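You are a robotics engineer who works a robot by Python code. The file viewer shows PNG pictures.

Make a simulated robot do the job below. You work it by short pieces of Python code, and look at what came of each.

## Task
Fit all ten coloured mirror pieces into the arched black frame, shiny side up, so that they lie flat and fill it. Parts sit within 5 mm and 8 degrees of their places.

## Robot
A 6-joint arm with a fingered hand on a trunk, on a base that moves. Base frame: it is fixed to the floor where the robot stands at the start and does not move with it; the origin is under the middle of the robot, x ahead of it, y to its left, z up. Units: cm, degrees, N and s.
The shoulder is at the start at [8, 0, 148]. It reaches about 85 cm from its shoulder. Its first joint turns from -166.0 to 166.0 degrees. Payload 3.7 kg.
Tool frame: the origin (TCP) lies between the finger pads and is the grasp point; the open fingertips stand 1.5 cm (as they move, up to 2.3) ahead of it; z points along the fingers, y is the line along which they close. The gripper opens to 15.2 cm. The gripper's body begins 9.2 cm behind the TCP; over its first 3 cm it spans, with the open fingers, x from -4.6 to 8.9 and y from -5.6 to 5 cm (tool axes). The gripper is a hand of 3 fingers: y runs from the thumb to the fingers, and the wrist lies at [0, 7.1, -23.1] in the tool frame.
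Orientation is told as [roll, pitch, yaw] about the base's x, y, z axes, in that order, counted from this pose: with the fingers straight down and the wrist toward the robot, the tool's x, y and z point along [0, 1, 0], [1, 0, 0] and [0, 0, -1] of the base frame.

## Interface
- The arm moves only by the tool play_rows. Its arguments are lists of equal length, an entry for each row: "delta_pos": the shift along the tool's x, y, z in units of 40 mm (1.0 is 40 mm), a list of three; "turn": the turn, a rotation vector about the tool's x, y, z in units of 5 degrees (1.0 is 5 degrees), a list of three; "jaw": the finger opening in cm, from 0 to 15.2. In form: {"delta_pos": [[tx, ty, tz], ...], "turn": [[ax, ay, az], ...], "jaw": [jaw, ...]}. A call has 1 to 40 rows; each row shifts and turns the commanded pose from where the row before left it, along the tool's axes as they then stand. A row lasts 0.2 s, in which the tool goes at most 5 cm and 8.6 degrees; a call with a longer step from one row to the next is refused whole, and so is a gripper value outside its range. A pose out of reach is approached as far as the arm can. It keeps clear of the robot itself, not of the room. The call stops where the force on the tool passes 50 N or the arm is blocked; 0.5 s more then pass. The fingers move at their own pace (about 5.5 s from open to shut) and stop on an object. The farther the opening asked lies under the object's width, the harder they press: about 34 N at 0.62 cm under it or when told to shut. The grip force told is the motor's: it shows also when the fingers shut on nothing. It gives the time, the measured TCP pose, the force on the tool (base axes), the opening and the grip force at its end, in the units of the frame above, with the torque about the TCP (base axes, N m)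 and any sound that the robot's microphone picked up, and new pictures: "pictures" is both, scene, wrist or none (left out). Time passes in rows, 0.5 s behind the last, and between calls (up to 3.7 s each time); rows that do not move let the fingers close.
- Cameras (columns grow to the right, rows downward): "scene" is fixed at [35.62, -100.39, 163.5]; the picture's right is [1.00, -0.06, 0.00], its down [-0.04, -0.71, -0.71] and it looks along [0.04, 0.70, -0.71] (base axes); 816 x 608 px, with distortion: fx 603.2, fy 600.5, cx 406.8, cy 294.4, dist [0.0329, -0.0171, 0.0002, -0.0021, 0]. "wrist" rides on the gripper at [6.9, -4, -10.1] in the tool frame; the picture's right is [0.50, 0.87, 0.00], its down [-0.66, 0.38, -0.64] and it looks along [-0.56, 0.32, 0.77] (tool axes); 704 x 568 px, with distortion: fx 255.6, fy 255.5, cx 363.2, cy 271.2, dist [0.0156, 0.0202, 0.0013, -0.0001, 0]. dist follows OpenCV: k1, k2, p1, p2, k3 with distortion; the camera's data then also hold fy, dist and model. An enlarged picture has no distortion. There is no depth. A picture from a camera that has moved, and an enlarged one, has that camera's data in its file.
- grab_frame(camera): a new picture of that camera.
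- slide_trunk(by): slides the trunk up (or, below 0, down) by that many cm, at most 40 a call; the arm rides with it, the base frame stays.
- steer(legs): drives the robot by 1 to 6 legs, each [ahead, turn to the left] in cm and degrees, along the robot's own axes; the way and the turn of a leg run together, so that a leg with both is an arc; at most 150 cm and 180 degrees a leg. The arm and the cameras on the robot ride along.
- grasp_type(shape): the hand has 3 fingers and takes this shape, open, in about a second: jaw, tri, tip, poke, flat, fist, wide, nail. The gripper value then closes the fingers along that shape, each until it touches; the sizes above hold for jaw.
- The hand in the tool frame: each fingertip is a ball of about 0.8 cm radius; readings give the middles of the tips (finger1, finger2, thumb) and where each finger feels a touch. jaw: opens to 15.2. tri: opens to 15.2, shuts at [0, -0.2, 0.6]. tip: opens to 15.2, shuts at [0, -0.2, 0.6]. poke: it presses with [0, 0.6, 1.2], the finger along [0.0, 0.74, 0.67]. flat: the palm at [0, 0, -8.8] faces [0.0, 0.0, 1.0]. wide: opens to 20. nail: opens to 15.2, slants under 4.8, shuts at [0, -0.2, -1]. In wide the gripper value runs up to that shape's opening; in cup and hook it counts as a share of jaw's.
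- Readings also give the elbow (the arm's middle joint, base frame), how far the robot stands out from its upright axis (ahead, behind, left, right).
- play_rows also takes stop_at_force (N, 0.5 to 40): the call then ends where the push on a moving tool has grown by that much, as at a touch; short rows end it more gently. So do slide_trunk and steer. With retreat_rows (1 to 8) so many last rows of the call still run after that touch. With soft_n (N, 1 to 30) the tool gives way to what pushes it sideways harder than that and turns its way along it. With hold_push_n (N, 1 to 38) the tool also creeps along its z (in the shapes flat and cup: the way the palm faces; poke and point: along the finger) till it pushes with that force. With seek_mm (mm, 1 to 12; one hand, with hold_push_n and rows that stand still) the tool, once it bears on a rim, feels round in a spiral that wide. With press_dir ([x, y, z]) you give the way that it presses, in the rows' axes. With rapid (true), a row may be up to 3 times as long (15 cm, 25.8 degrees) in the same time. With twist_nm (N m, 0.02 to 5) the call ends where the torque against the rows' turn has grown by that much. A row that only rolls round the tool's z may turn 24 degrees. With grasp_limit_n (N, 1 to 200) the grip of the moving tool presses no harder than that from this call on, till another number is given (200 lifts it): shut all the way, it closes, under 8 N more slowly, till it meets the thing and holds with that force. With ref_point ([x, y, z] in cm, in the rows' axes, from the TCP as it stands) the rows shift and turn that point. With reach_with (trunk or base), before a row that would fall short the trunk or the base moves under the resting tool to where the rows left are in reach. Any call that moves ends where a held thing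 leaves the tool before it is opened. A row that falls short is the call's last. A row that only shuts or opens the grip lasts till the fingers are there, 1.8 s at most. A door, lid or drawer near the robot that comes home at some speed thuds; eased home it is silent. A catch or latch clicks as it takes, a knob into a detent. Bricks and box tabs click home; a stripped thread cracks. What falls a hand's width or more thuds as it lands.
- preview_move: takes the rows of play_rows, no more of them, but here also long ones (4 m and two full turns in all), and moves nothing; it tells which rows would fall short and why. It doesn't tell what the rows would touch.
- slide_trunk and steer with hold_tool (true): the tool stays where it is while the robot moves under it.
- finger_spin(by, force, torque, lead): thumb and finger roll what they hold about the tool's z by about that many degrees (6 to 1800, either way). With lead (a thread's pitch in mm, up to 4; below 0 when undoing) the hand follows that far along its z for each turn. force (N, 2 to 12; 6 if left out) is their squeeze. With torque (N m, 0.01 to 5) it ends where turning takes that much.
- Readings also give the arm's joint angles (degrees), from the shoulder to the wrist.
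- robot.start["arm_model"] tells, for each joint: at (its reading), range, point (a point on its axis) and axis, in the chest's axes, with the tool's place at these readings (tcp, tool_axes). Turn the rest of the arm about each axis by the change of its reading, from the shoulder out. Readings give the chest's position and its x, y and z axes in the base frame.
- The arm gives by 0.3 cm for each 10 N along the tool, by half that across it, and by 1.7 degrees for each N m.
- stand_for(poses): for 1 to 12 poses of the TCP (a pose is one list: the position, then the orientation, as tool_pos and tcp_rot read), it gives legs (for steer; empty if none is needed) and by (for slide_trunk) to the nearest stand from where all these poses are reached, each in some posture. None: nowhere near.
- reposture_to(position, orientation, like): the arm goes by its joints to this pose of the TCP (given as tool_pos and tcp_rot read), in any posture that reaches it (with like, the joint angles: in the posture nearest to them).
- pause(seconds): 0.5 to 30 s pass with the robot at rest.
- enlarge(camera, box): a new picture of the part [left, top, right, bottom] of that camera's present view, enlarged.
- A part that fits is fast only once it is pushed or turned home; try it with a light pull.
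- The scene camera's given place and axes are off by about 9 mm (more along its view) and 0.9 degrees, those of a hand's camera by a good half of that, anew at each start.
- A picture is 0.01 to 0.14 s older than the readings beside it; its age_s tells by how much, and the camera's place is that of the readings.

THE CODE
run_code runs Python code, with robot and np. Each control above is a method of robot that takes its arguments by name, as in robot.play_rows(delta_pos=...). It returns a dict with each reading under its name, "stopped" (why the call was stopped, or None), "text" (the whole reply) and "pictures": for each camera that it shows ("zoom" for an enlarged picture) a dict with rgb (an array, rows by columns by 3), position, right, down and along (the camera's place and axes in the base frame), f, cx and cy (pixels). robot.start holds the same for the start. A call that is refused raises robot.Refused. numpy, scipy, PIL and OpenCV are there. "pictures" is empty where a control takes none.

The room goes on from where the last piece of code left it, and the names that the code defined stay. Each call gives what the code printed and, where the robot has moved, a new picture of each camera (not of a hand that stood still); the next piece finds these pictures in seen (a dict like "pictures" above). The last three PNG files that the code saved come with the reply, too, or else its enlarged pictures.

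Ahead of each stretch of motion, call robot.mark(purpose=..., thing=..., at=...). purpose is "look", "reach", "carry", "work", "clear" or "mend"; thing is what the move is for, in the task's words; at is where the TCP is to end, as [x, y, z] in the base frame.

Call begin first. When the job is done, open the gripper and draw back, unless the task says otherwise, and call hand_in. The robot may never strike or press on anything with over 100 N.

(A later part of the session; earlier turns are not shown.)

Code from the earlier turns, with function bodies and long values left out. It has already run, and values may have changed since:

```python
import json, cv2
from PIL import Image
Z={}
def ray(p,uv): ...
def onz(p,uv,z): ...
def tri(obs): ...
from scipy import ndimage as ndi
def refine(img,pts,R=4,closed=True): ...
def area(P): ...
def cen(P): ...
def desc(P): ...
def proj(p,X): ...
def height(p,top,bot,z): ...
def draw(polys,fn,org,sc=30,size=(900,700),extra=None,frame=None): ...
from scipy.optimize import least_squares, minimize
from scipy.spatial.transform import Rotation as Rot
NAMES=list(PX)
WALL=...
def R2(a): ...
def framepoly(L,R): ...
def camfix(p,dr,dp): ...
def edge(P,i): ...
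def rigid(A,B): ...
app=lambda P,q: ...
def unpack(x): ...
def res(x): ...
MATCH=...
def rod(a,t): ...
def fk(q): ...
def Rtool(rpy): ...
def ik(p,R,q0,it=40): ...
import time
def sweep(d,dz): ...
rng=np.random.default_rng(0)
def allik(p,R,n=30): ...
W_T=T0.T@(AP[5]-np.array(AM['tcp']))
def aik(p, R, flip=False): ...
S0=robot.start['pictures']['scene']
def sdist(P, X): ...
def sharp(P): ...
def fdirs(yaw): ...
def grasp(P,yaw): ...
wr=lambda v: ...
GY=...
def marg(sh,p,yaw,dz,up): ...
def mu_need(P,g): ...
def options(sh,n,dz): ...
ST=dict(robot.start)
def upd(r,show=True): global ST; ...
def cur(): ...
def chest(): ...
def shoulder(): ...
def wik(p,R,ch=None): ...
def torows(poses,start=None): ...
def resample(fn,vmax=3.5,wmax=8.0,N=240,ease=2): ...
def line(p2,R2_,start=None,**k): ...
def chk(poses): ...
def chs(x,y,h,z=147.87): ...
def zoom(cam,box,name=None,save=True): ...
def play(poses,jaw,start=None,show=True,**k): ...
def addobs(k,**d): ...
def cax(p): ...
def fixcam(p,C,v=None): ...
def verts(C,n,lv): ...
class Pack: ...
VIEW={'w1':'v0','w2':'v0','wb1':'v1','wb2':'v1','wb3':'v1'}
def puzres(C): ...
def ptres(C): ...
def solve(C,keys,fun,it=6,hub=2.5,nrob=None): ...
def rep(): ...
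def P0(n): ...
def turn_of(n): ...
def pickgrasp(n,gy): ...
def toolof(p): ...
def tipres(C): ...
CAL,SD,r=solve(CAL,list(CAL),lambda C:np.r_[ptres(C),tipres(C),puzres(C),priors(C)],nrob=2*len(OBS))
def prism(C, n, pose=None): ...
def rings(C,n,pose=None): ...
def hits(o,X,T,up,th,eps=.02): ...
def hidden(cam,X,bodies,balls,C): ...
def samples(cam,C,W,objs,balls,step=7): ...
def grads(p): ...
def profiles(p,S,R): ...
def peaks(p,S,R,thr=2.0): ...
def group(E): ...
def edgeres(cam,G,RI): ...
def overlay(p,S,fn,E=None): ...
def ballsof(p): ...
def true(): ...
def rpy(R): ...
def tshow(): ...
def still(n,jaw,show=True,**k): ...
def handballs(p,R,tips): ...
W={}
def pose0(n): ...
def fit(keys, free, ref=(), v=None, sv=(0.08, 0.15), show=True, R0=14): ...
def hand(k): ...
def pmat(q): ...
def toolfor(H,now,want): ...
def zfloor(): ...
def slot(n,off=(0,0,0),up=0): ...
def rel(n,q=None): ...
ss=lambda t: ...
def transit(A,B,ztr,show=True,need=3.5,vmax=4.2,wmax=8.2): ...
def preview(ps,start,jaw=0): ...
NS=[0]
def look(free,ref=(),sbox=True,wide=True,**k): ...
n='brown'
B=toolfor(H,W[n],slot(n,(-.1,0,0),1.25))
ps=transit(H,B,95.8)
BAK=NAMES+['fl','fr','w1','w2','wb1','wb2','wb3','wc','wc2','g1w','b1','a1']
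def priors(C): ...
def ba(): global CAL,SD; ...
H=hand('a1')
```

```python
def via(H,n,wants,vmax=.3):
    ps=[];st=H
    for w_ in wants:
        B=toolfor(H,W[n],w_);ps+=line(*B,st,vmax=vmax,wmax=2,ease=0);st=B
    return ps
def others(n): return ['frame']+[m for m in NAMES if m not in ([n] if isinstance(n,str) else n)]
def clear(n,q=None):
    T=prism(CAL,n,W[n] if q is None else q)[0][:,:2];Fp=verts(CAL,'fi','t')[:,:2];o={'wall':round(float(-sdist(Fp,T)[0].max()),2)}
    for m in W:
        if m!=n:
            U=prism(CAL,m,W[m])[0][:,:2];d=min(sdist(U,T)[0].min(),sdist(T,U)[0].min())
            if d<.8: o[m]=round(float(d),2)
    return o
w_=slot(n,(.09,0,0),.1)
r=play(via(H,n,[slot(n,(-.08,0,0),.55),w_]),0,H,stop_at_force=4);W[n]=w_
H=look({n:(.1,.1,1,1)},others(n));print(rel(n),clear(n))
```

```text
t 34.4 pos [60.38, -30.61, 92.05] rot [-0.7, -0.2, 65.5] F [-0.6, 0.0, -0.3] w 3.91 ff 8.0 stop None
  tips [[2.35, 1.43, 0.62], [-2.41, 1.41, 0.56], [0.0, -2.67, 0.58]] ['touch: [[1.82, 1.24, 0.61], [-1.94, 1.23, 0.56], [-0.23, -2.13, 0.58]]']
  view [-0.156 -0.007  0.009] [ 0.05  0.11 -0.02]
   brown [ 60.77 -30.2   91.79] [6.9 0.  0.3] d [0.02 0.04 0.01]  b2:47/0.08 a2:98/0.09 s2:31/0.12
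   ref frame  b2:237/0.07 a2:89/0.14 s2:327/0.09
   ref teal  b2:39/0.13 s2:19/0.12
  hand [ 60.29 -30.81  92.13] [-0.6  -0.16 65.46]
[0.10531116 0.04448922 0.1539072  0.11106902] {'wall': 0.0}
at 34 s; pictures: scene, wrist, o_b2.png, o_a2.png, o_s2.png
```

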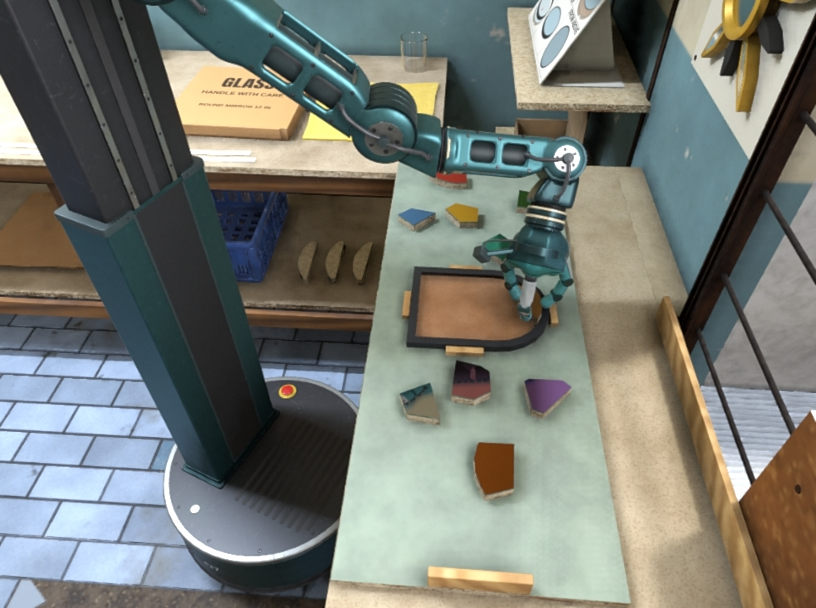

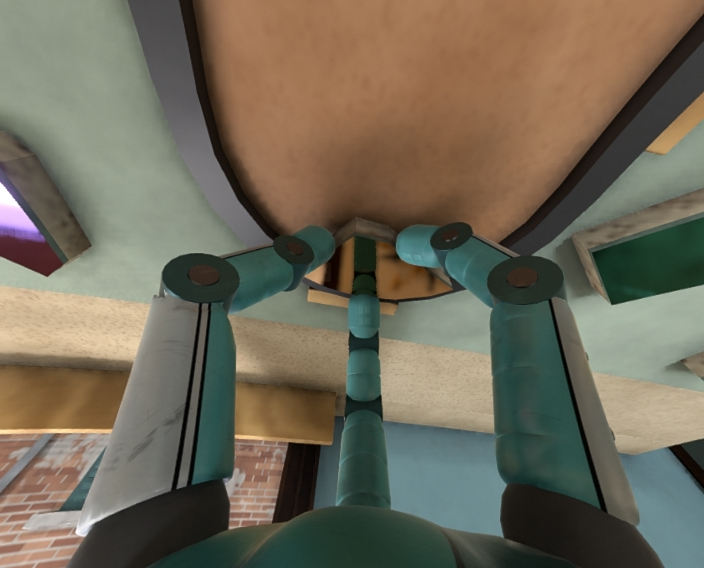

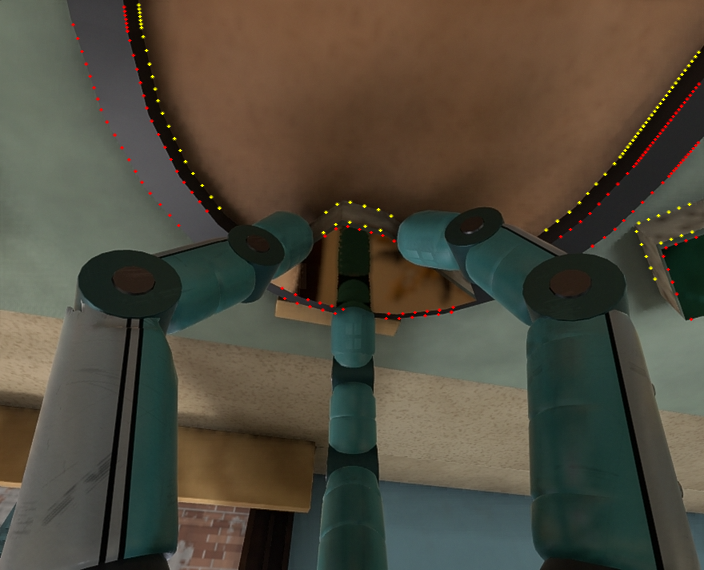

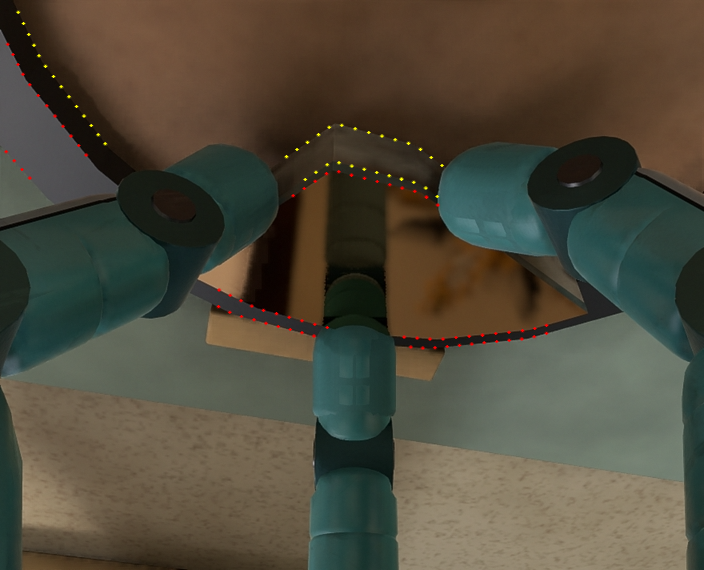

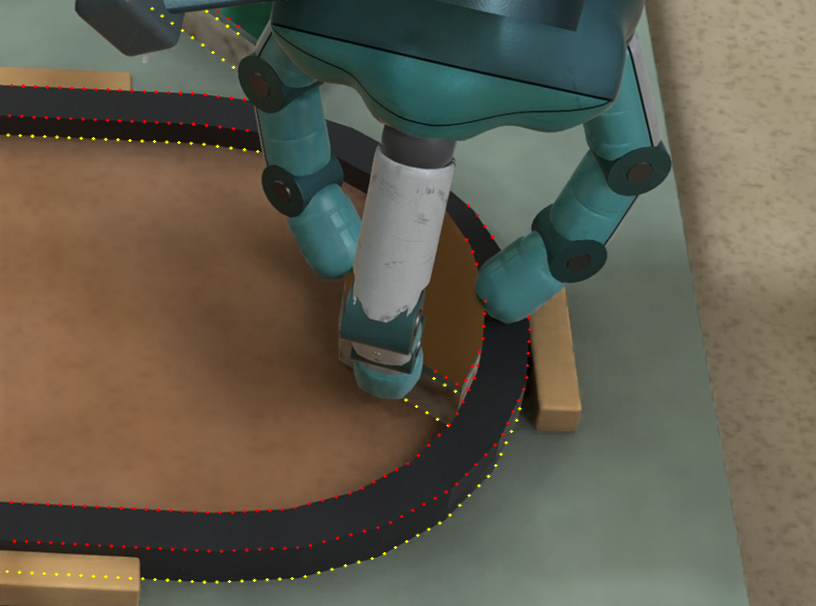

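```python
ZT=CAL['z0'][0]+CAL['th'][0]
def plan_opts(n):
    o=[]
    for gy in GY[n]:
        for k in range(3):
            g=pickgrasp(n,gy+120*k);A=(np.r_[g['c'],ZT+.4],Rtool([0,0,g['yaw']]));B=toolfor(A,pose0(n),slot(n))
            m1=min(wik(A[0]+[0,0,h],A[1])[1] for h in(0,2));m2=min(wik(B[0]+[0,0,h],B[1])[1] for h in(0,2.2))
            if min(m1,m2)>-2: o.append((gy+120*k,round(float(m1),1),round(float(m2),1)))
    return o
for m in NAMES: print(m,plan_opts(m))
blk=onz(fixcam(Z['red'],CAL),[(410,225),(795,239)],CAL['z0'][0]);print('block',blk.round(1))
g=pickgrasp('red',204);print(g['tips'].round(1),g['ang'].round(),g['cd'].round(1))
LBL=dict(red='red',dgreen='dark green',blue='blue',yellow='yellow',teal='teal',maroon='maroon',grey='grey',purple='purple',orange='orange',brown='brown')
def release(n,H,extra=1.3,**k):
    robot.mark(purpose='clear',thing=LBL[n]+' mirror piece',at=H[0].round(1).tolist())
    j=ST['gripper_width']+extra;still(1,j,**k);W[n][2]=zfloor()+CAL['th'][0];W[n][4:]=0;return j
def goto(n,gy,H,j0,ztr=96.3,pre=[],hov=2.3):
    g=pickgrasp(n,gy);B=(np.r_[g['c'],ZT+hov],Rtool([0,0,g['yaw']]));ps=pre+transit(pre[-1] if pre else H,B,ztr);jw=2*g['r']-1.6+1.0
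    assert len(ps)<=40 and preview(ps,H,jw)
    robot.mark(purpose='reach',thing=LBL[n]+' mirror piece',at=np.r_[g['c'],ZT+.4].round(1).tolist())
    k=len(pre)+3;play(ps,[j0]*k+[jw]*(len(ps)-k),H);print('  aim',B[0].round(2),round(g['yaw'],1));return g,jw
j=release('brown',H)
g,jw=goto('red',204,H,j)
FBOX=[402,255,562,375]
def fitframe(ns,sg=(.1,.1,1.5,1)):
    zoom('scene',[402,256,502,356],'fL',False);zoom('scene',[458,256,558,356],'fR',False)
    fit(['fL','fR'],{m:sg for m in ns},['frame']+[m for m in W if m not in ns])
    for m in ns: print('  ',m,rel(m).round(2),clear(m))
H=look({},others([]),sv=(.15,.2))
fitframe(['brown'])
```

```text
red [(262, 8.0, 11.0), (264, 5.6, 9.9), (266, 3.2, 8.9), (202, 28.3, 28.1), (204, 29.2, 30.2)]
dgreen [(206, 6.7, 29.4), (208, 3.6, 28.4)]
blue [(122, 29.5, 16.7), (124, 28.4, 17.9), (127, 26.9, 19.6)]
yellow [(180, 24.1, -2.0), (184, 22.1, 2.6), (187, 20.5, 5.9)]
teal [(179, 3.7, 4.8), (182, 2.6, 8.1), (120, 30.5, 28.2), (122, 29.6, 29.3)]
maroon [(148, 16.6, 29.8), (152, 14.6, 25.8), (156, 12.5, 21.6), (160, 10.5, 17.3)]
grey [(88, 28.6, 6.4), (90, 27.5, 7.5), (93, 25.9, 9.1)]
purple [(228, 33.8, 28.9), (232, 28.8, 26.9), (236, 23.8, 24.9), (240, 18.6, 22.8), (244, 13.4, 20.8), (248, 8.0, 18.7), (252, 2.6, 16.6)]
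orange [(91, 7.3, 10.0)]
brown [(66, 32.2, 10.0), (186, 37.7, 4.1), (70, 34.2, 11.2), (190, 36.0, 9.1), (74, 36.2, 12.6), (194, 34.3, 14.0), (78, 38.1, 14.1), (198, 31.7, 18.9)]
block [[52.2 15.9 89.5]
 [64.  14.1 89.5]]
[[49.   7.7]
 [52.6 13.4]
 [55.7  7.4]] [ 28. -32.  27.] [3.5 1.3 0.9]
t 35.5 pos [60.41, -30.61, 92.05] rot [-0.7, -0.2, 65.4] F [0.1, 0.5, 0.2] w 5.17 ff 0.0 stop None
  tips [[2.91, 1.73, 0.66], [-2.94, 1.66, 0.55], [0.06, -3.43, 0.64]] ['mean force: [-0.61, -0.12, -0.19]']
  transit psi 78 -> 111 turn 82 margin 7.3 lean 0 beta 0 bulge 0 rows 14 (np.float64(7.4), array([ -74.,   34.,   61.,  -39.,  -86., -103.]))
t 38.8 pos [52.48, 9.63, 93.14] rot [0.0, 0.2, 147.2] F [0.3, -0.2, -0.2] w 7.22 ff 0.1 stop None
  tips [[3.75, 2.19, 0.59], [-3.75, 2.26, 0.56], [0.04, -4.39, 0.58]] []
  aim [52.45  9.48 93.48] 147.3
  view [-0.048 -0.135  0.089] [ 0.1  -0.04  0.02]
   ref red  b3:88/0.20 a3:196/0.11 s3:105/0.36
   ref dgreen  s3:28/0.26
   ref blue  s3:107/0.45
   ref yellow  s3:109/0.30
  hand [52.53  9.26 93.36] [-1.400e-01  2.000e-01  1.472e+02]
  view [0. 0. 0.] [0. 0. 0.]
   brown [ 60.77 -30.2   91.69] [ 7.1  0.1 -0. ] d [ 0.   -0.01  0.01]  fL:14/0.26 fR:110/0.13
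   ref frame  fL:617/0.09 fR:513/0.08
   brown [0.11 0.04 0.42 0.01] {'wall': -0.01}
at 39 s; pictures: scene, wrist, o_s3.png, o_fL.png, o_fR.png
```

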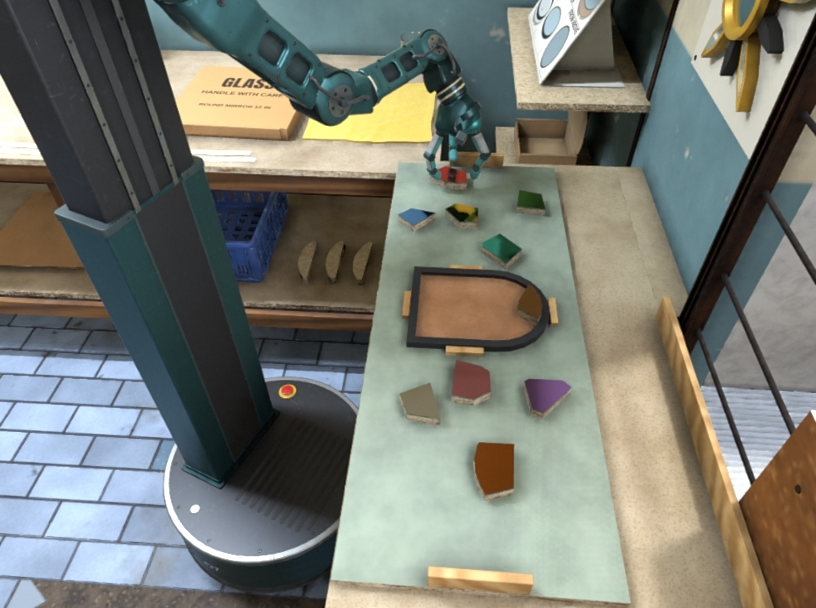

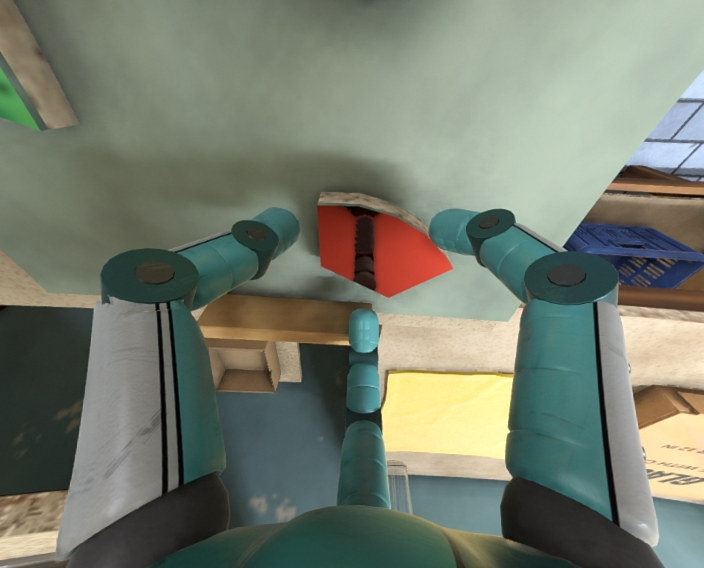

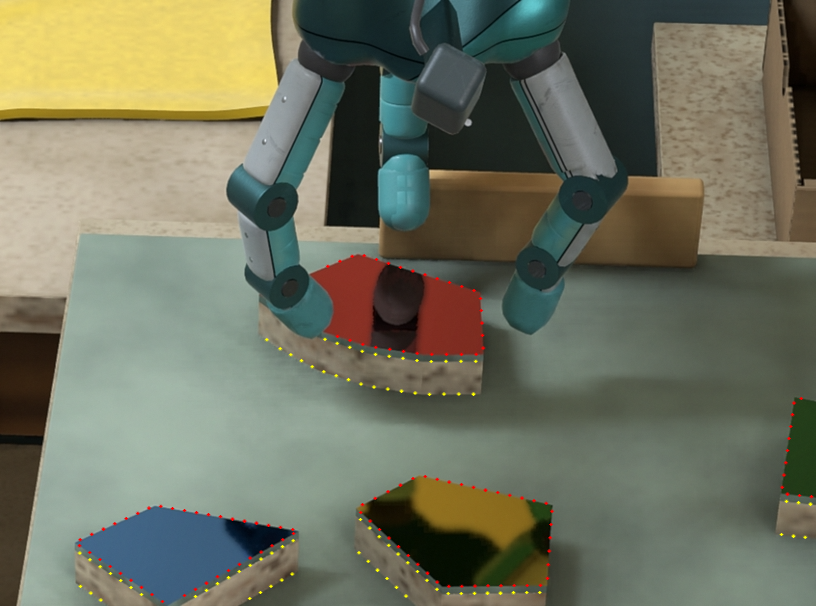

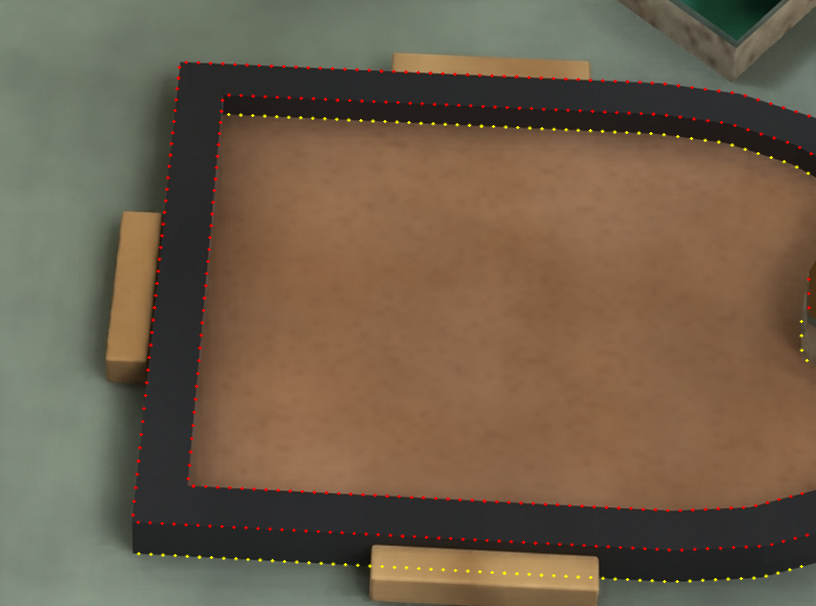

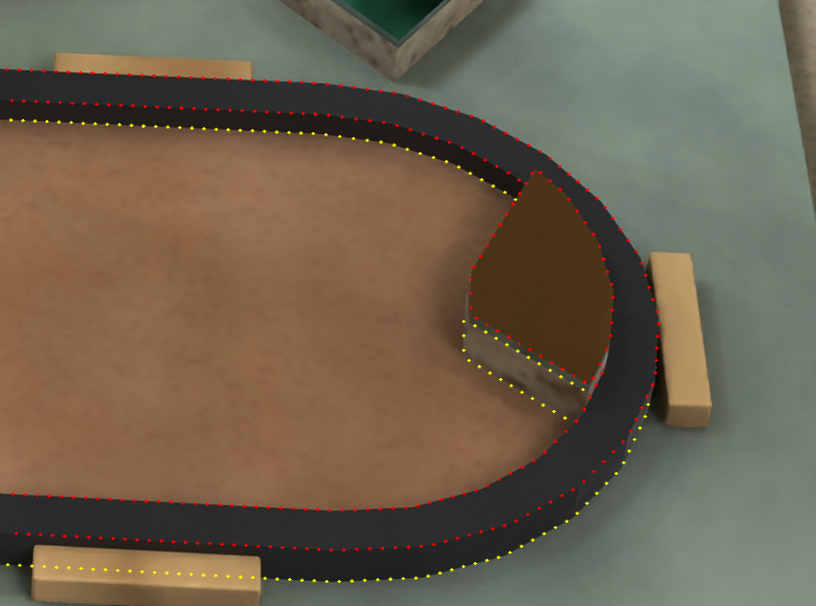

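```python
def addba():
    i=NS[0];v='u%d'%i;CAL[v]=Z['a%d'%i]['v']
    for k in('a%d'%i,'b%d'%i): VIEW[k]=v;BAK.append(k)
addba();ba();ZT=CAL['z0'][0]+CAL['th'][0];Z['a3']['v']=CAL['u3'];H=hand('a3');print(H[0],ZT)
n='red';g=pickgrasp(n,262.5);print(g['c'],g['yaw'],g['ang'].round(),g['cd'].round(1),g['edges'])
y0=rpy(H[1])[2];dy=wr(g['yaw']-y0);tg=np.r_[g['c'],ZT+.42];e1=Rot.from_matrix(H[1]@Rtool([0,0,y0]).T).as_rotvec()
def fn(s):
    u=min(1,s/.75);d=max(0,(s-.55)/.45)**2;p=H[0]+u*(tg-H[0]);p[2]=H[0][2]+d*(tg[2]-H[0][2])
    return p,Rot.from_rotvec(e1*(1-u)).as_matrix()@Rtool([0,0,y0+u*dy])
ps=resample(fn,.7,8);print(len(ps),chk(ps))
if preview(ps,H,jw):
    play(ps,jw,H);H=look({},others([]),sv=(.15,.2));print(tg)
    if np.linalg.norm(H[0][:2]-tg[:2])<.3 and abs(H[0][2]-tg[2])<.16:
        still(2,0,grasp_limit_n=8);H=look({n:(.15,.05,2,1)},others(n),v=Z['a%d'%NS[0]]['v'],sv=(.15,.2))
```

```text
5967 0.10306195359462578 2.324559450149536
[52.56394776  9.35968852 93.33345788] 91.17494552338204
[51.16178114 10.44493841] -154.2494417052693 [-15. -24.  29.] [3.8 1.4 1.4] [2 6 5]
12 (np.float64(7.8), array([ -70.,   23.,   76.,  -11.,  -60., -164.]))
t 41.6 pos [51.24, 10.61, 91.66] rot [-0.1, 0.2, -154.0] F [0.0, -0.4, -0.3] w 7.22 ff 0.0 stop None
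  tips [[3.75, 2.19, 0.59], [-3.75, 2.26, 0.56], [0.04, -4.39, 0.58]] []
  view [-0.146 -0.149 -0.023] [-0.17  0.15  0.02]
   ref red  b4:94/0.25 a4:187/0.17 s4:95/0.36
   ref blue  s4:88/0.42
   ref yellow  b4:31/0.62 s4:91/0.26
  hand [51.24 10.44 91.66] [-9.0000e-02 -4.0000e-02 -1.5413e+02]
[51.16178114 10.44493841 91.59494552]
t 42.9 pos [51.26, 10.63, 91.63] rot [-0.1, 0.2, -154.0] F [-0.3, -0.6, -0.2] w 5.61 ff 8.1 stop None
  tips [[3.14, 1.82, 0.62], [-2.95, 1.8, 0.65], [-0.03, -3.54, 0.68]] ['mean force: [-0.14, 0.24, 0.1]', 'touch: [[2.79, 1.43, 0.7], [-2.5, 1.74, 0.77], [0.32, -2.97, 0.74]]']
  view [-0.157 -0.167 -0.025] [-0.06  0.04 -0.11]
   red [51.73  9.9  91.2 ] [-0.2  0.1  0.3] d [ 0.03 -0.08  0.03]  b5:78/0.25 a5:157/0.14 s5:93/0.14
   ref blue  s5:88/0.43
   ref yellow  b5:27/0.24 s5:91/0.25
  hand [51.24 10.45 91.63] [-1.1000e-01  1.1000e-01 -1.5426e+02]
at 43 s; pictures: scene, wrist, o_b5.png, o_a5.png, o_s5.png
```

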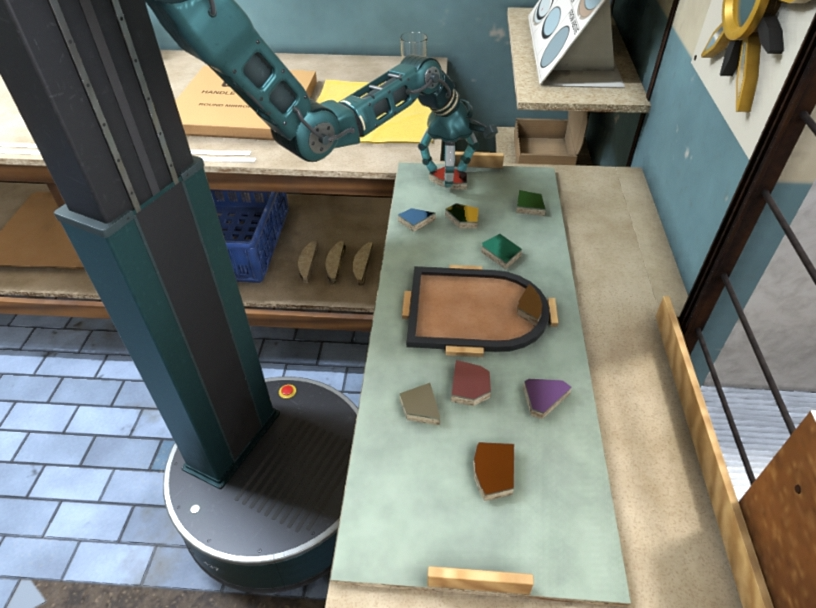

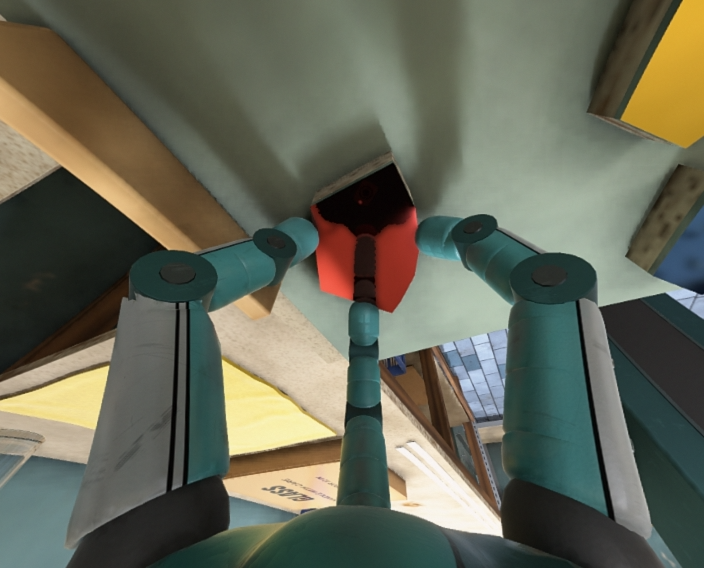

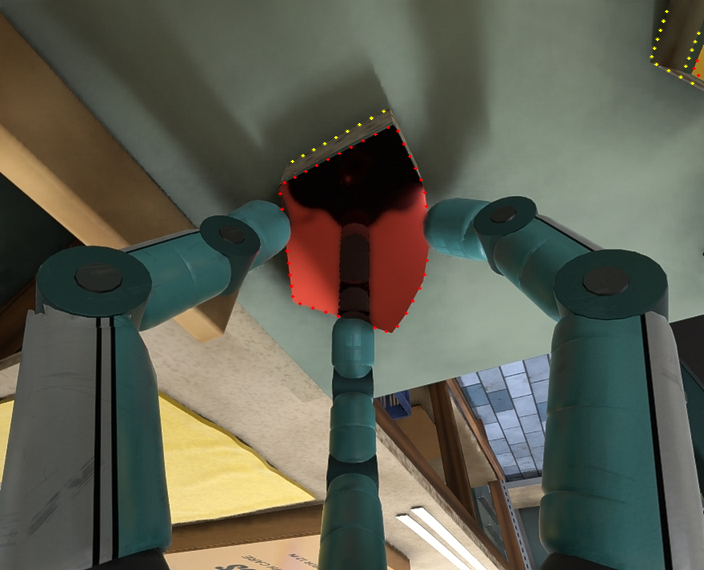

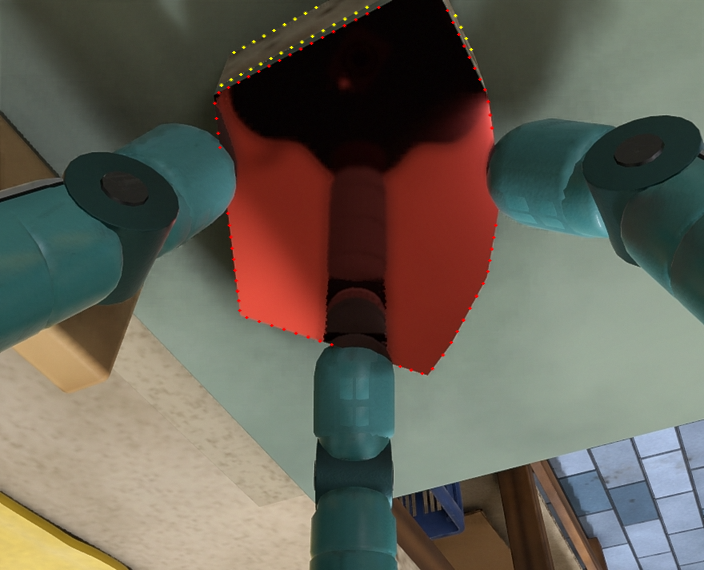

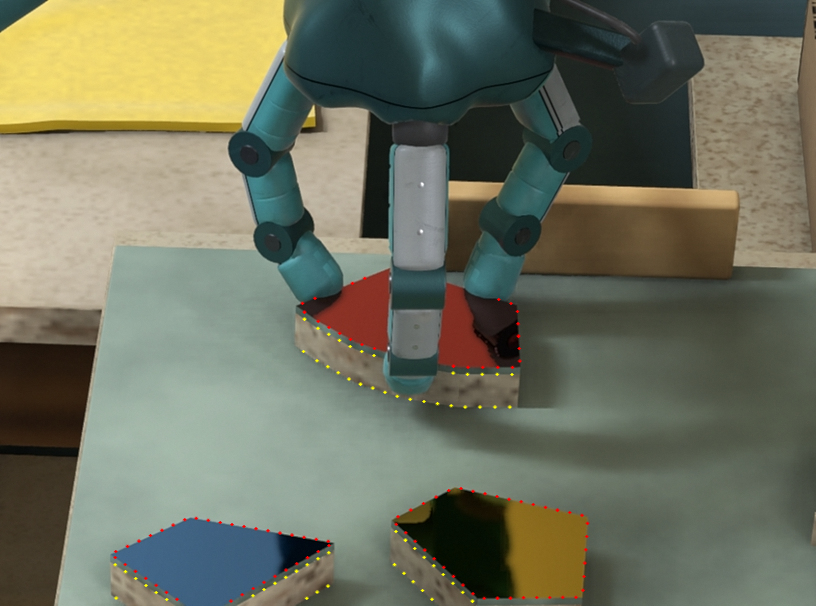

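```python
PLACED=['brown']
def gaps(off):
    A={n:app(P0(n)-cen(P0(n)),CAL['a_'+n]+np.r_[off[n][:2],np.radians(off[n][2])]) for n in NAMES};F=framepoly(*CAL['LR']);G=[]
    for a,i,b,j in MATCH+[('grey',1,'dgreen',2)]:
        e=edge(A[a],i);f=edge(A[b],j)
        if (a,b)==('grey','dgreen'): d=((f[0]+f[1]-e[0]-e[1])/2)@np.array([-.7,-.7]);G+=[(a,b,d)];continue
        G+=[(a,b,(f[1]-e[0])@e[3]),(a,b,(f[0]-e[1])@e[3])]
    for a,i,j in WALL:
        e=edge(A[a],i);f=edge(F,j);G+=[(a,'wall',(f[0]-e[0])@f[3]),(a,'wall',(f[0]-e[1])@f[3])]
    return G
def layout(wallgap={'yellow':.03,'teal':.03},show=True):
    fr=[n for n in NAMES if n not in PLACED];fx={n:rel(n)[:3] for n in PLACED}
    of=lambda x:{**fx,**{n:x[3*k:3*k+3] for k,n in enumerate(fr)}}
    G0=gaps(of(np.zeros(3*len(fr))));g0=np.array([g[2] for g in G0]);J=np.stack([(np.array([g[2] for g in gaps(of(.01*e))])-g0)/.01 for e in np.eye(3*len(fr))],1)
    act=abs(J).sum(1)>0;wl=np.array([g[1]=='wall' for g in G0]);lo=np.array([wallgap.get(g[0],0.005) for g in G0])
    wt=np.array([1. if {g[0],g[1]}&{'yellow','teal','grey','purple'} else .35 for g in G0]);I=act&~wl;K=act&wl
    f=lambda x:(wt[I]*np.exp(-(g0+J@x)[I]/.04)).sum()+1e-3*x@x
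    so=minimize(f,np.zeros(3*len(fr)),constraints=[dict(type='ineq',fun=lambda x:(g0+J@x-lo)[K],jac=lambda x:J[K])],method='SLSQP',options=dict(maxiter=500,ftol=1e-9))
    O=of(so.x)
    if show:
        print({n:O[n].round(2).tolist() for n in fr});D={}
        for a,b,d in gaps(O):
            if b!='wall': D[a[:3]+'-'+b[:3]]=round(float(min(d,D.get(a[:3]+'-'+b[:3],9))),2)
        print(D)
    return O
OFF=layout()
def look(free,ref=(),sbox=True,wide=True,**k):
    NS[0]+=1;i=NS[0];keys=[]
    if wide: zoom('wrist',[60,0,666,489],'b%d'%i,False);keys.append('b%d'%i)
    zoom('wrist',[228,140,498,358],'a%d'%i,False);keys.append('a%d'%i)
    if sbox is not False:
        c=cur()[0].copy();c[2]=91.5
        zoom('scene',proj(fixcam(S0,CAL),c)[0].tolist()*2+np.array([-68,-51,68,51]) if sbox is True else sbox,'s%d'%i,False);keys.append('s%d'%i)
    k.setdefault('sv',(.15,.2));fit(keys,free,ref,**k);H=hand('a%d'%i);print('  hand',H[0].round(2),rpy(H[1]).round(1).tolist());return H
def carry(n,H,off,up=2.3,ztr=96.3):
    w_=slot(n,off,up);B=toolfor(H,W[n],w_);ps=transit(H,B,ztr);k={}
    if len(ps)>40: ps=transit(H,B,ztr,wmax=8.2*(len(ps)-2)/37.);k=dict(rapid=True)
    assert len(ps)<=40 and preview(ps,H)
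    robot.mark(purpose='carry',thing=LBL[n]+' mirror piece',at=(B[0]-[0,0,up-.1]).round(1).tolist())
    Hp,Wp=H,W[n].copy();r=play(ps,0,H,**k)
    T=true();M=T[1]@Hp[1].T;a,A=pmat(Wp);e=Rot.from_matrix(M@A).as_euler('zyx');W[n]=np.r_[T[0]+M@(a-Hp[0]),e[0],e[2],e[1]]
    H=look({n:(.2,.12,1.5,1.2)},others(n));print(rel(n).round(2),clear(n),'depth',round(H[0][2]-W[n][2],2));return H
H=carry(n,H,OFF[n]*.0)
```

```text
{'red': [0.07, -0.09, 0.1], 'dgreen': [-0.11, -0.11, 0.0], 'blue': [-0.11, 0.11, -0.03], 'yellow': [-0.09, 0.01, -0.0], 'teal': [-0.03, -0.08, 0.03], 'maroon': [-0.04, 0.11, 0.01], 'grey': [-0.03, -0.01, 0.03], 'purple': [0.03, 0.02, -0.02], 'orange': [0.04, 0.1, 0.06]}
{'red-bro': 0.14, 'red-pur': 0.17, 'red-tea': 0.17, 'tea-pur': 0.17, 'tea-gre': 0.14, 'tea-dgr': 0.15, 'dgr-yel': 0.18, 'yel-gre': 0.13, 'yel-mar': 0.16, 'yel-blu': 0.16, 'blu-mar': 0.13, 'mar-gre': 0.18, 'mar-pur': 0.16, 'mar-ora': 0.14, 'ora-pur': 0.14, 'ora-bro': 0.11, 'bro-pur': 0.12, 'pur-gre': 0.12, 'gre-dgr': 0.19}
  transit psi 168 -> -87 turn -311 margin -5.2 lean 50 beta 0 bulge 6 rows 43 (np.float64(-5.2), array([  -3.,   31.,   69.,   41., -105.,   88.]))
  transit psi 168 -> -87 turn -311 margin -5.2 lean 50 beta 0 bulge 6 rows 39 (np.float64(-5.2), array([  -3.,   31.,   69.,   41., -105.,   88.]))
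would fall short: row 26, 27, 28, 29, 30, 31, 32, 33, 34, 35 (row 26: joint 5 at its end (1 is at the shoulder); short by 0.4 cm and 2.0 degrees; another posture of the arm reaches the last pose; with reach_with the robot looks for a place from which the rows are in reach)
fingertips at the last pose, as now bent (base frame): [[58.4, -36.9, 93.9], [52.4, -35.3, 93.9], [56.7, -30.9, 93.9]]
Traceback (most recent call last):
  File "code31", line 44, in <module>
    H=carry(n,H,OFF[n]*.0)
  File "code31", line 39, in carry
    assert len(ps)<=40 and preview(ps,H)
           ^^^^^^^^^^^^^^^^^^^^^^^^^^^^^
AssertionError
at 43 s; pictures: scene, wrist
```

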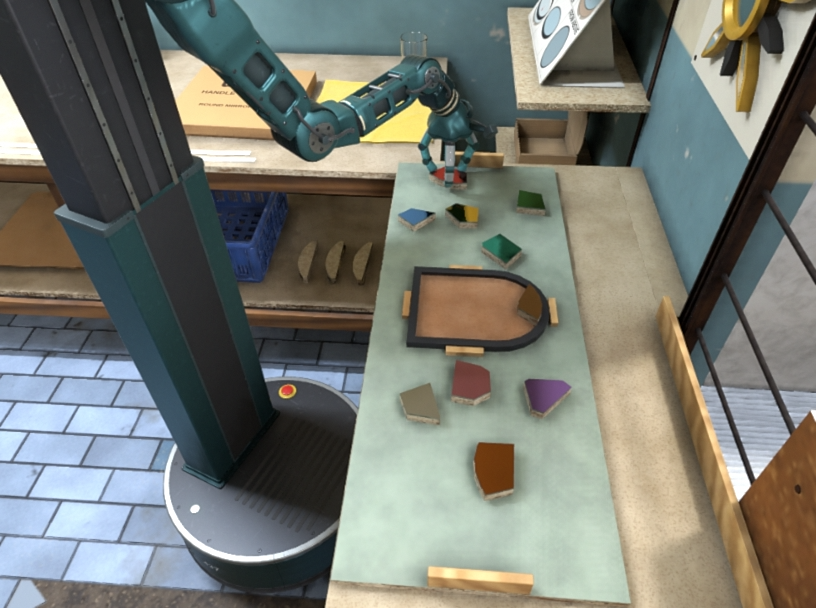

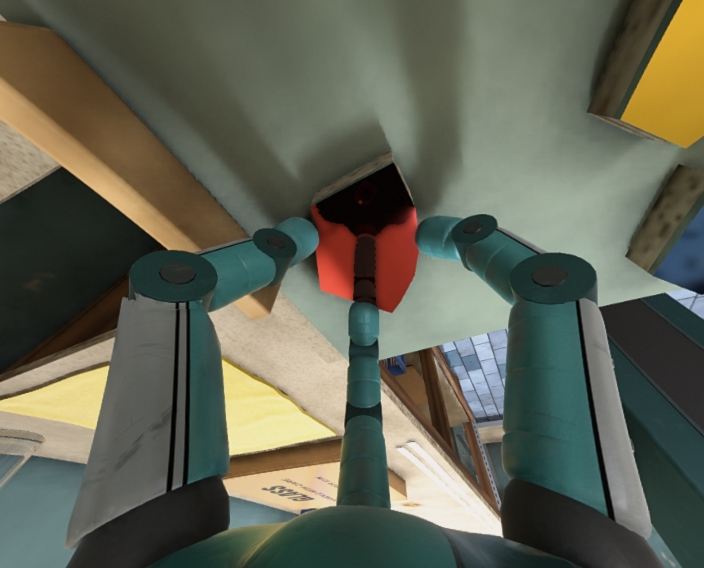

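```python
transit_same=transit
def transit(A,B,ztr,show=True,need=3.5,vmax=4.2,wmax=8.2):
    sh=shoulder();azf=lambda p:np.degrees(np.arctan2(p[1]-sh[1],p[0]-sh[0]))
    y1,y2=rpy(A[1])[2],rpy(B[1])[2];p1,p2=wr(y1-azf(A[0])),wr(y2-azf(B[0]));dy=p2-p1+azf(B[0])-azf(A[0])
    if p1*p2>0: return transit_same(A,B,ztr,show,need,vmax,wmax)
    e1=Rot.from_matrix(A[1]@Rtool([0,0,y1]).T).as_rotvec();e2=Rot.from_matrix(B[1]@Rtool([0,0,y2]).T).as_rotvec()
    need=min(need,wik(*A)[1]-1.5,wik(*B)[1]-1.5);best=None;u0=p1/(p1-p2)
    for lean in(0,6,10,14,18,22,26,30,36):
        for bulge in(0,2,4,6,8,10,12,15,18):
            def fn(s,lean=lean,bulge=bulge):
                u=ss((s-.07)/.86);f=lambda t:max(0,1-t)**2
                z=ztr-(ztr-A[0][2])*f(s/.25)-(ztr-B[0][2])*f((1-s)/.25)
                R=Rot.from_rotvec(e1+(e2-e1)*u).as_matrix()@Rtool([0,0,y1+u*dy]);p=A[0]+u*(B[0]-A[0]);p[2]=z
                a=np.radians(azf(p));b=np.sin(np.pi/2*(u/u0 if u<u0 else (1-u)/(1-u0)));b2=1-(1-b)**2
                p=p+bulge*b2*np.array([np.cos(a),np.sin(a),0]);L=np.radians(lean)*b;p[2]+=4*np.sin(L)
                return p,Rot.from_rotvec(L*np.array([np.sin(a),-np.cos(a),0])).as_matrix()@R
            o=[wik(*fn(s)) for s in np.linspace(0,1,51)];m=min(x_[1] for x_ in o)
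            if m>-50 and max(abs(a[0]-b[0]).max() for a,b in zip(o,o[1:]))>60: m=-60
            if best is None or m>best[0]: best=(m,lean,bulge,fn)
            if m>=need: break
        if best[0]>=need: break
    ps=resample(best[3],vmax,wmax)
    if show: print('  transit psi %.0f -> %.0f turn %.0f margin %.1f lean %s bulge %s rows %d'%(p1,p2,dy,*best[:3],len(ps)),chk(ps))
    return ps
H=carry(n,H,OFF[n]*.0,ztr=95.6)
```

```text
transit psi 168 -> -87 turn -311 margin 7.5 lean 26 bulge 15 rows 41 (np.float64(7.6), array([  -3.,   31.,   69.,   41., -105.,   88.]))
  transit psi 168 -> -87 turn -311 margin 7.5 lean 26 bulge 15 rows 40 (np.float64(7.6), array([  -3.,   31.,   69.,   41., -105.,   88.]))
t 44.0 pos [54.44, 10.43, 95.56] rot [-1.7, 3.1, -171.0] F [0.6, 0.8, 0.0] w 3.87 ff 0.1 stop stopped in row 4: the held thing left the tool; the commanded pose is now the measured one
  tips [[2.3, 1.29, 0.56], [-2.24, 1.29, 0.64], [-0.02, -2.82, 0.57]] []
  view [ 0.059 -0.122  0.057] [-0.03 -0.05 -0.05]
   red [54.68  9.5  95.38] [-16.7   1.4  -2.8] d [-0.13 -0.12  0.14]  b6:16/0.96 a6:31/0.71 s6:11/1.52
   ref dgreen  s6:57/0.16
   ref blue  b6:10/0.28 s6:88/0.46
   ref yellow  b6:65/0.21 s6:92/0.30
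  hand [54.58 10.17 95.7 ] [-1.8, 3.0, -171.1]
[ -7.86  43.41 -65.43   3.7 ] {'wall': -34.63} depth 0.32
at 45 s; pictures: scene, wrist, o_b6.png, o_a6.png, o_s6.png
```

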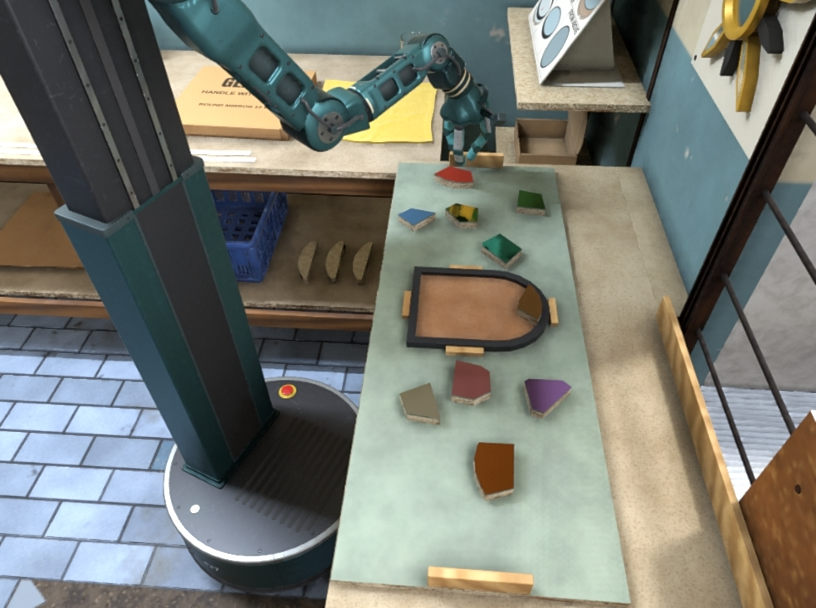

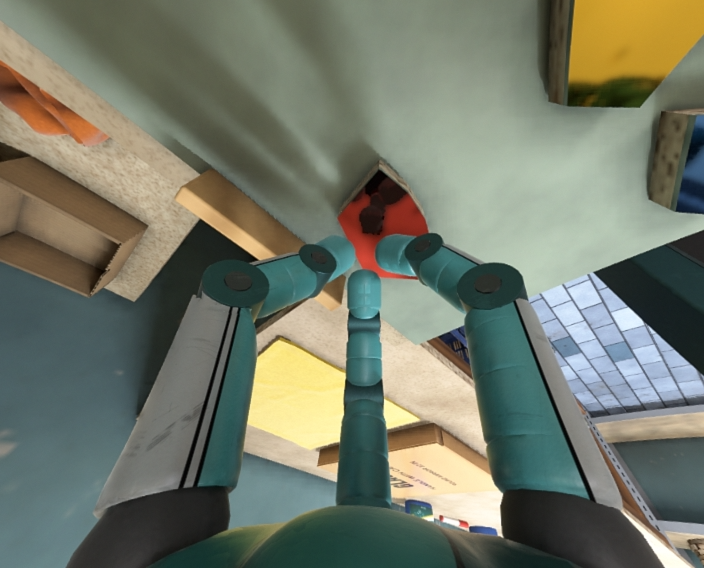

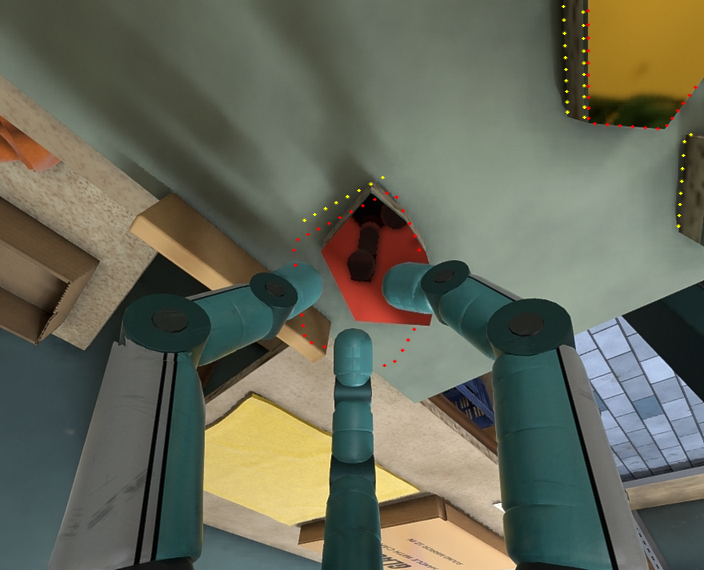

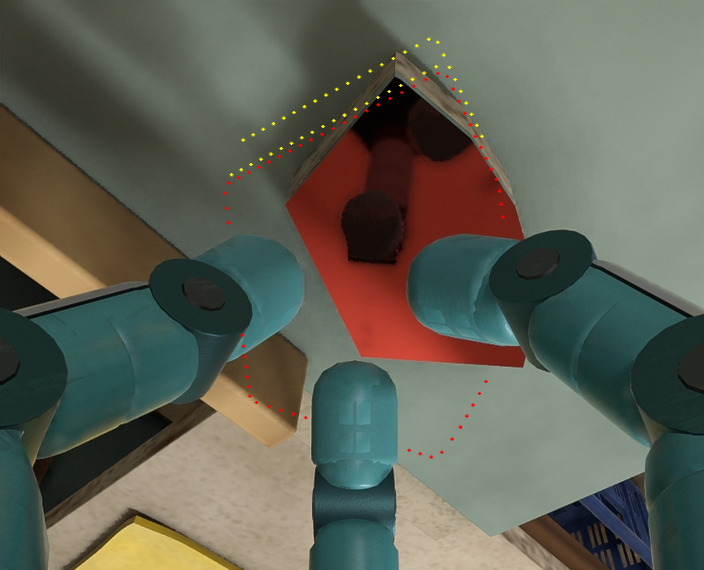

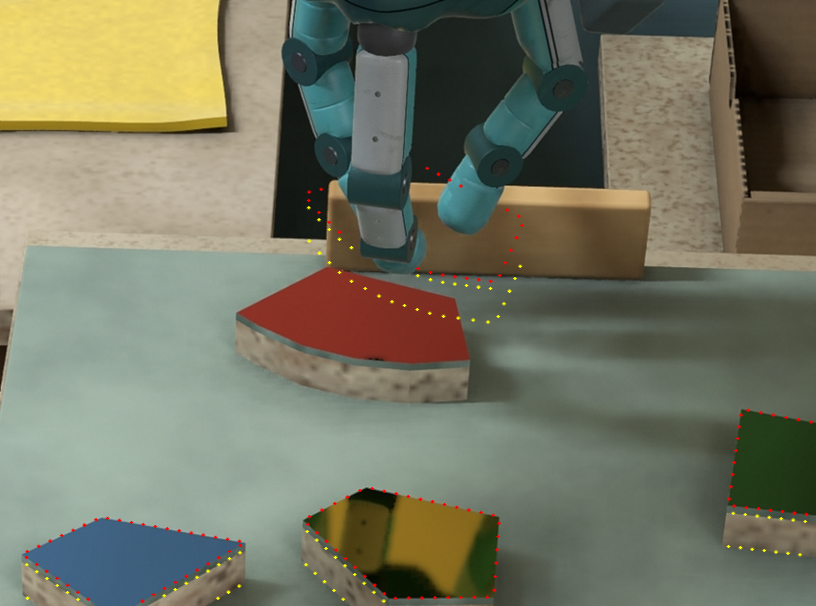

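```python
def initpose(n,k,pts,z):
    Q=onz(fixcam(Z[k],CAL,Z[k].get('v')),list(pts.values()),z)[:,:2];th,t=rigid((P0(n)-cen(P0(n)))[list(pts)],Q);W[n]=np.r_[t,z,th,0,0]
initpose('red','s6',{7:(236,313),6:(325,267),5:(456,299),4:(469,359)},ZT)
H=look({'red':(.1,.02,1.5,.2)},others('red'))
print(W['red'][:2]-cen(P0('red')))
def pickgrasp(n,gy):
    q=W.get(n,pose0(n));y=wr(gy-np.degrees(CAL['a_'+n][2]-q[3]));return grasp(prism(CAL,n,q)[0][:,:2],y)
for gy in(258,260,262,264):
    g=pickgrasp('red',gy);print(gy,g['c'].round(2),round(g['yaw'],1),g['ang'].round(),g['cd'].round(1),g['tips'].round(1).tolist(),wik(np.r_[g['c'],ZT],Rtool([0,0,g['yaw']])))
# where the fingertip balls stood in the failed grasp
k='s5';c=fixcam(Z[k],CAL);p,R=hand('a5');im=cv2.resize(Z[k]['rgb'][200:440,250:570],None,fx=3,fy=3,interpolation=cv2.INTER_CUBIC)
for X in p+Z[k]['tips']@R.T:
    d=X-c['position'];d/=np.linalg.norm(d);a=np.cross(d,[0,0,1]);a/=np.linalg.norm(a);b=np.cross(d,a);th=np.linspace(0,6.3,40)[:,None]
    cv2.polylines(im,[((proj(c,X+.8*(a*np.cos(th)+b*np.sin(th)))-[250,200])*3+1).round().astype(np.int32)],True,(255,255,0),1)
Image.fromarray(im).save('chk.png')
```

```text
view [-0.062 -0.15  -0.071] [-0.02 -0.04  0.04]
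   red [52.85  9.91 91.18] [ 5.7 -0.   0. ] d [0.01 0.02 0.01]  b7:52/0.24 a7:126/0.17 s7:132/0.10
   ref dgreen  s7:57/0.17
   ref blue  b7:8/0.18 s7:88/0.45
   ref yellow  b7:65/0.11 s7:91/0.31
  hand [54.44 10.13 95.58] [-1.8, 3.0, -171.0]
[ 1.14941843 -0.07130297]
258 [52.51 10.34] -153.0 [-11. -20.  34.] [3.8 1.9 0.9] [[52.3, 6.5], [49.3, 12.4], [55.9, 12.1]] (array([ -68.68063384,   25.23900781,   71.68800221,   -8.97738186,
        -57.82035602, -166.07943986]), np.float64(5.9205601389029425))
260 [52.4  10.33] -151.0 [-13. -22.  32.] [3.8 1.7 1.1] [[52.3, 6.5], [49.1, 12.3], [55.7, 12.2]] (array([ -68.44204788,   24.96754098,   72.140778  ,   -7.3010809 ,
        -57.68549339, -168.71065221]), np.float64(3.2893477947137058))
262 [52.29 10.32] -149.0 [-15. -24.  30.] [3.8 1.5 1.3] [[52.4, 6.5], [49.0, 12.2], [55.6, 12.3]] (array([ -68.19979383,   24.71616723,   72.55875937,   -5.60899772,
        -57.60117471, -171.34994249]), np.float64(0.6500575142168259))
264 [52.19 10.31] -147.0 [-17. -26.  28.] [3.8 1.3 1.5] [[52.4, 6.5], [48.8, 12.0], [55.4, 12.4]] (array([ -67.95457144,   24.48430614,   72.94320186,   -3.90556353,
        -57.56879459, -173.99390622]), np.float64(-1.9939062208086966))
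at 45 s; pictures: o_a7.png, o_s7.png, chk.png
```

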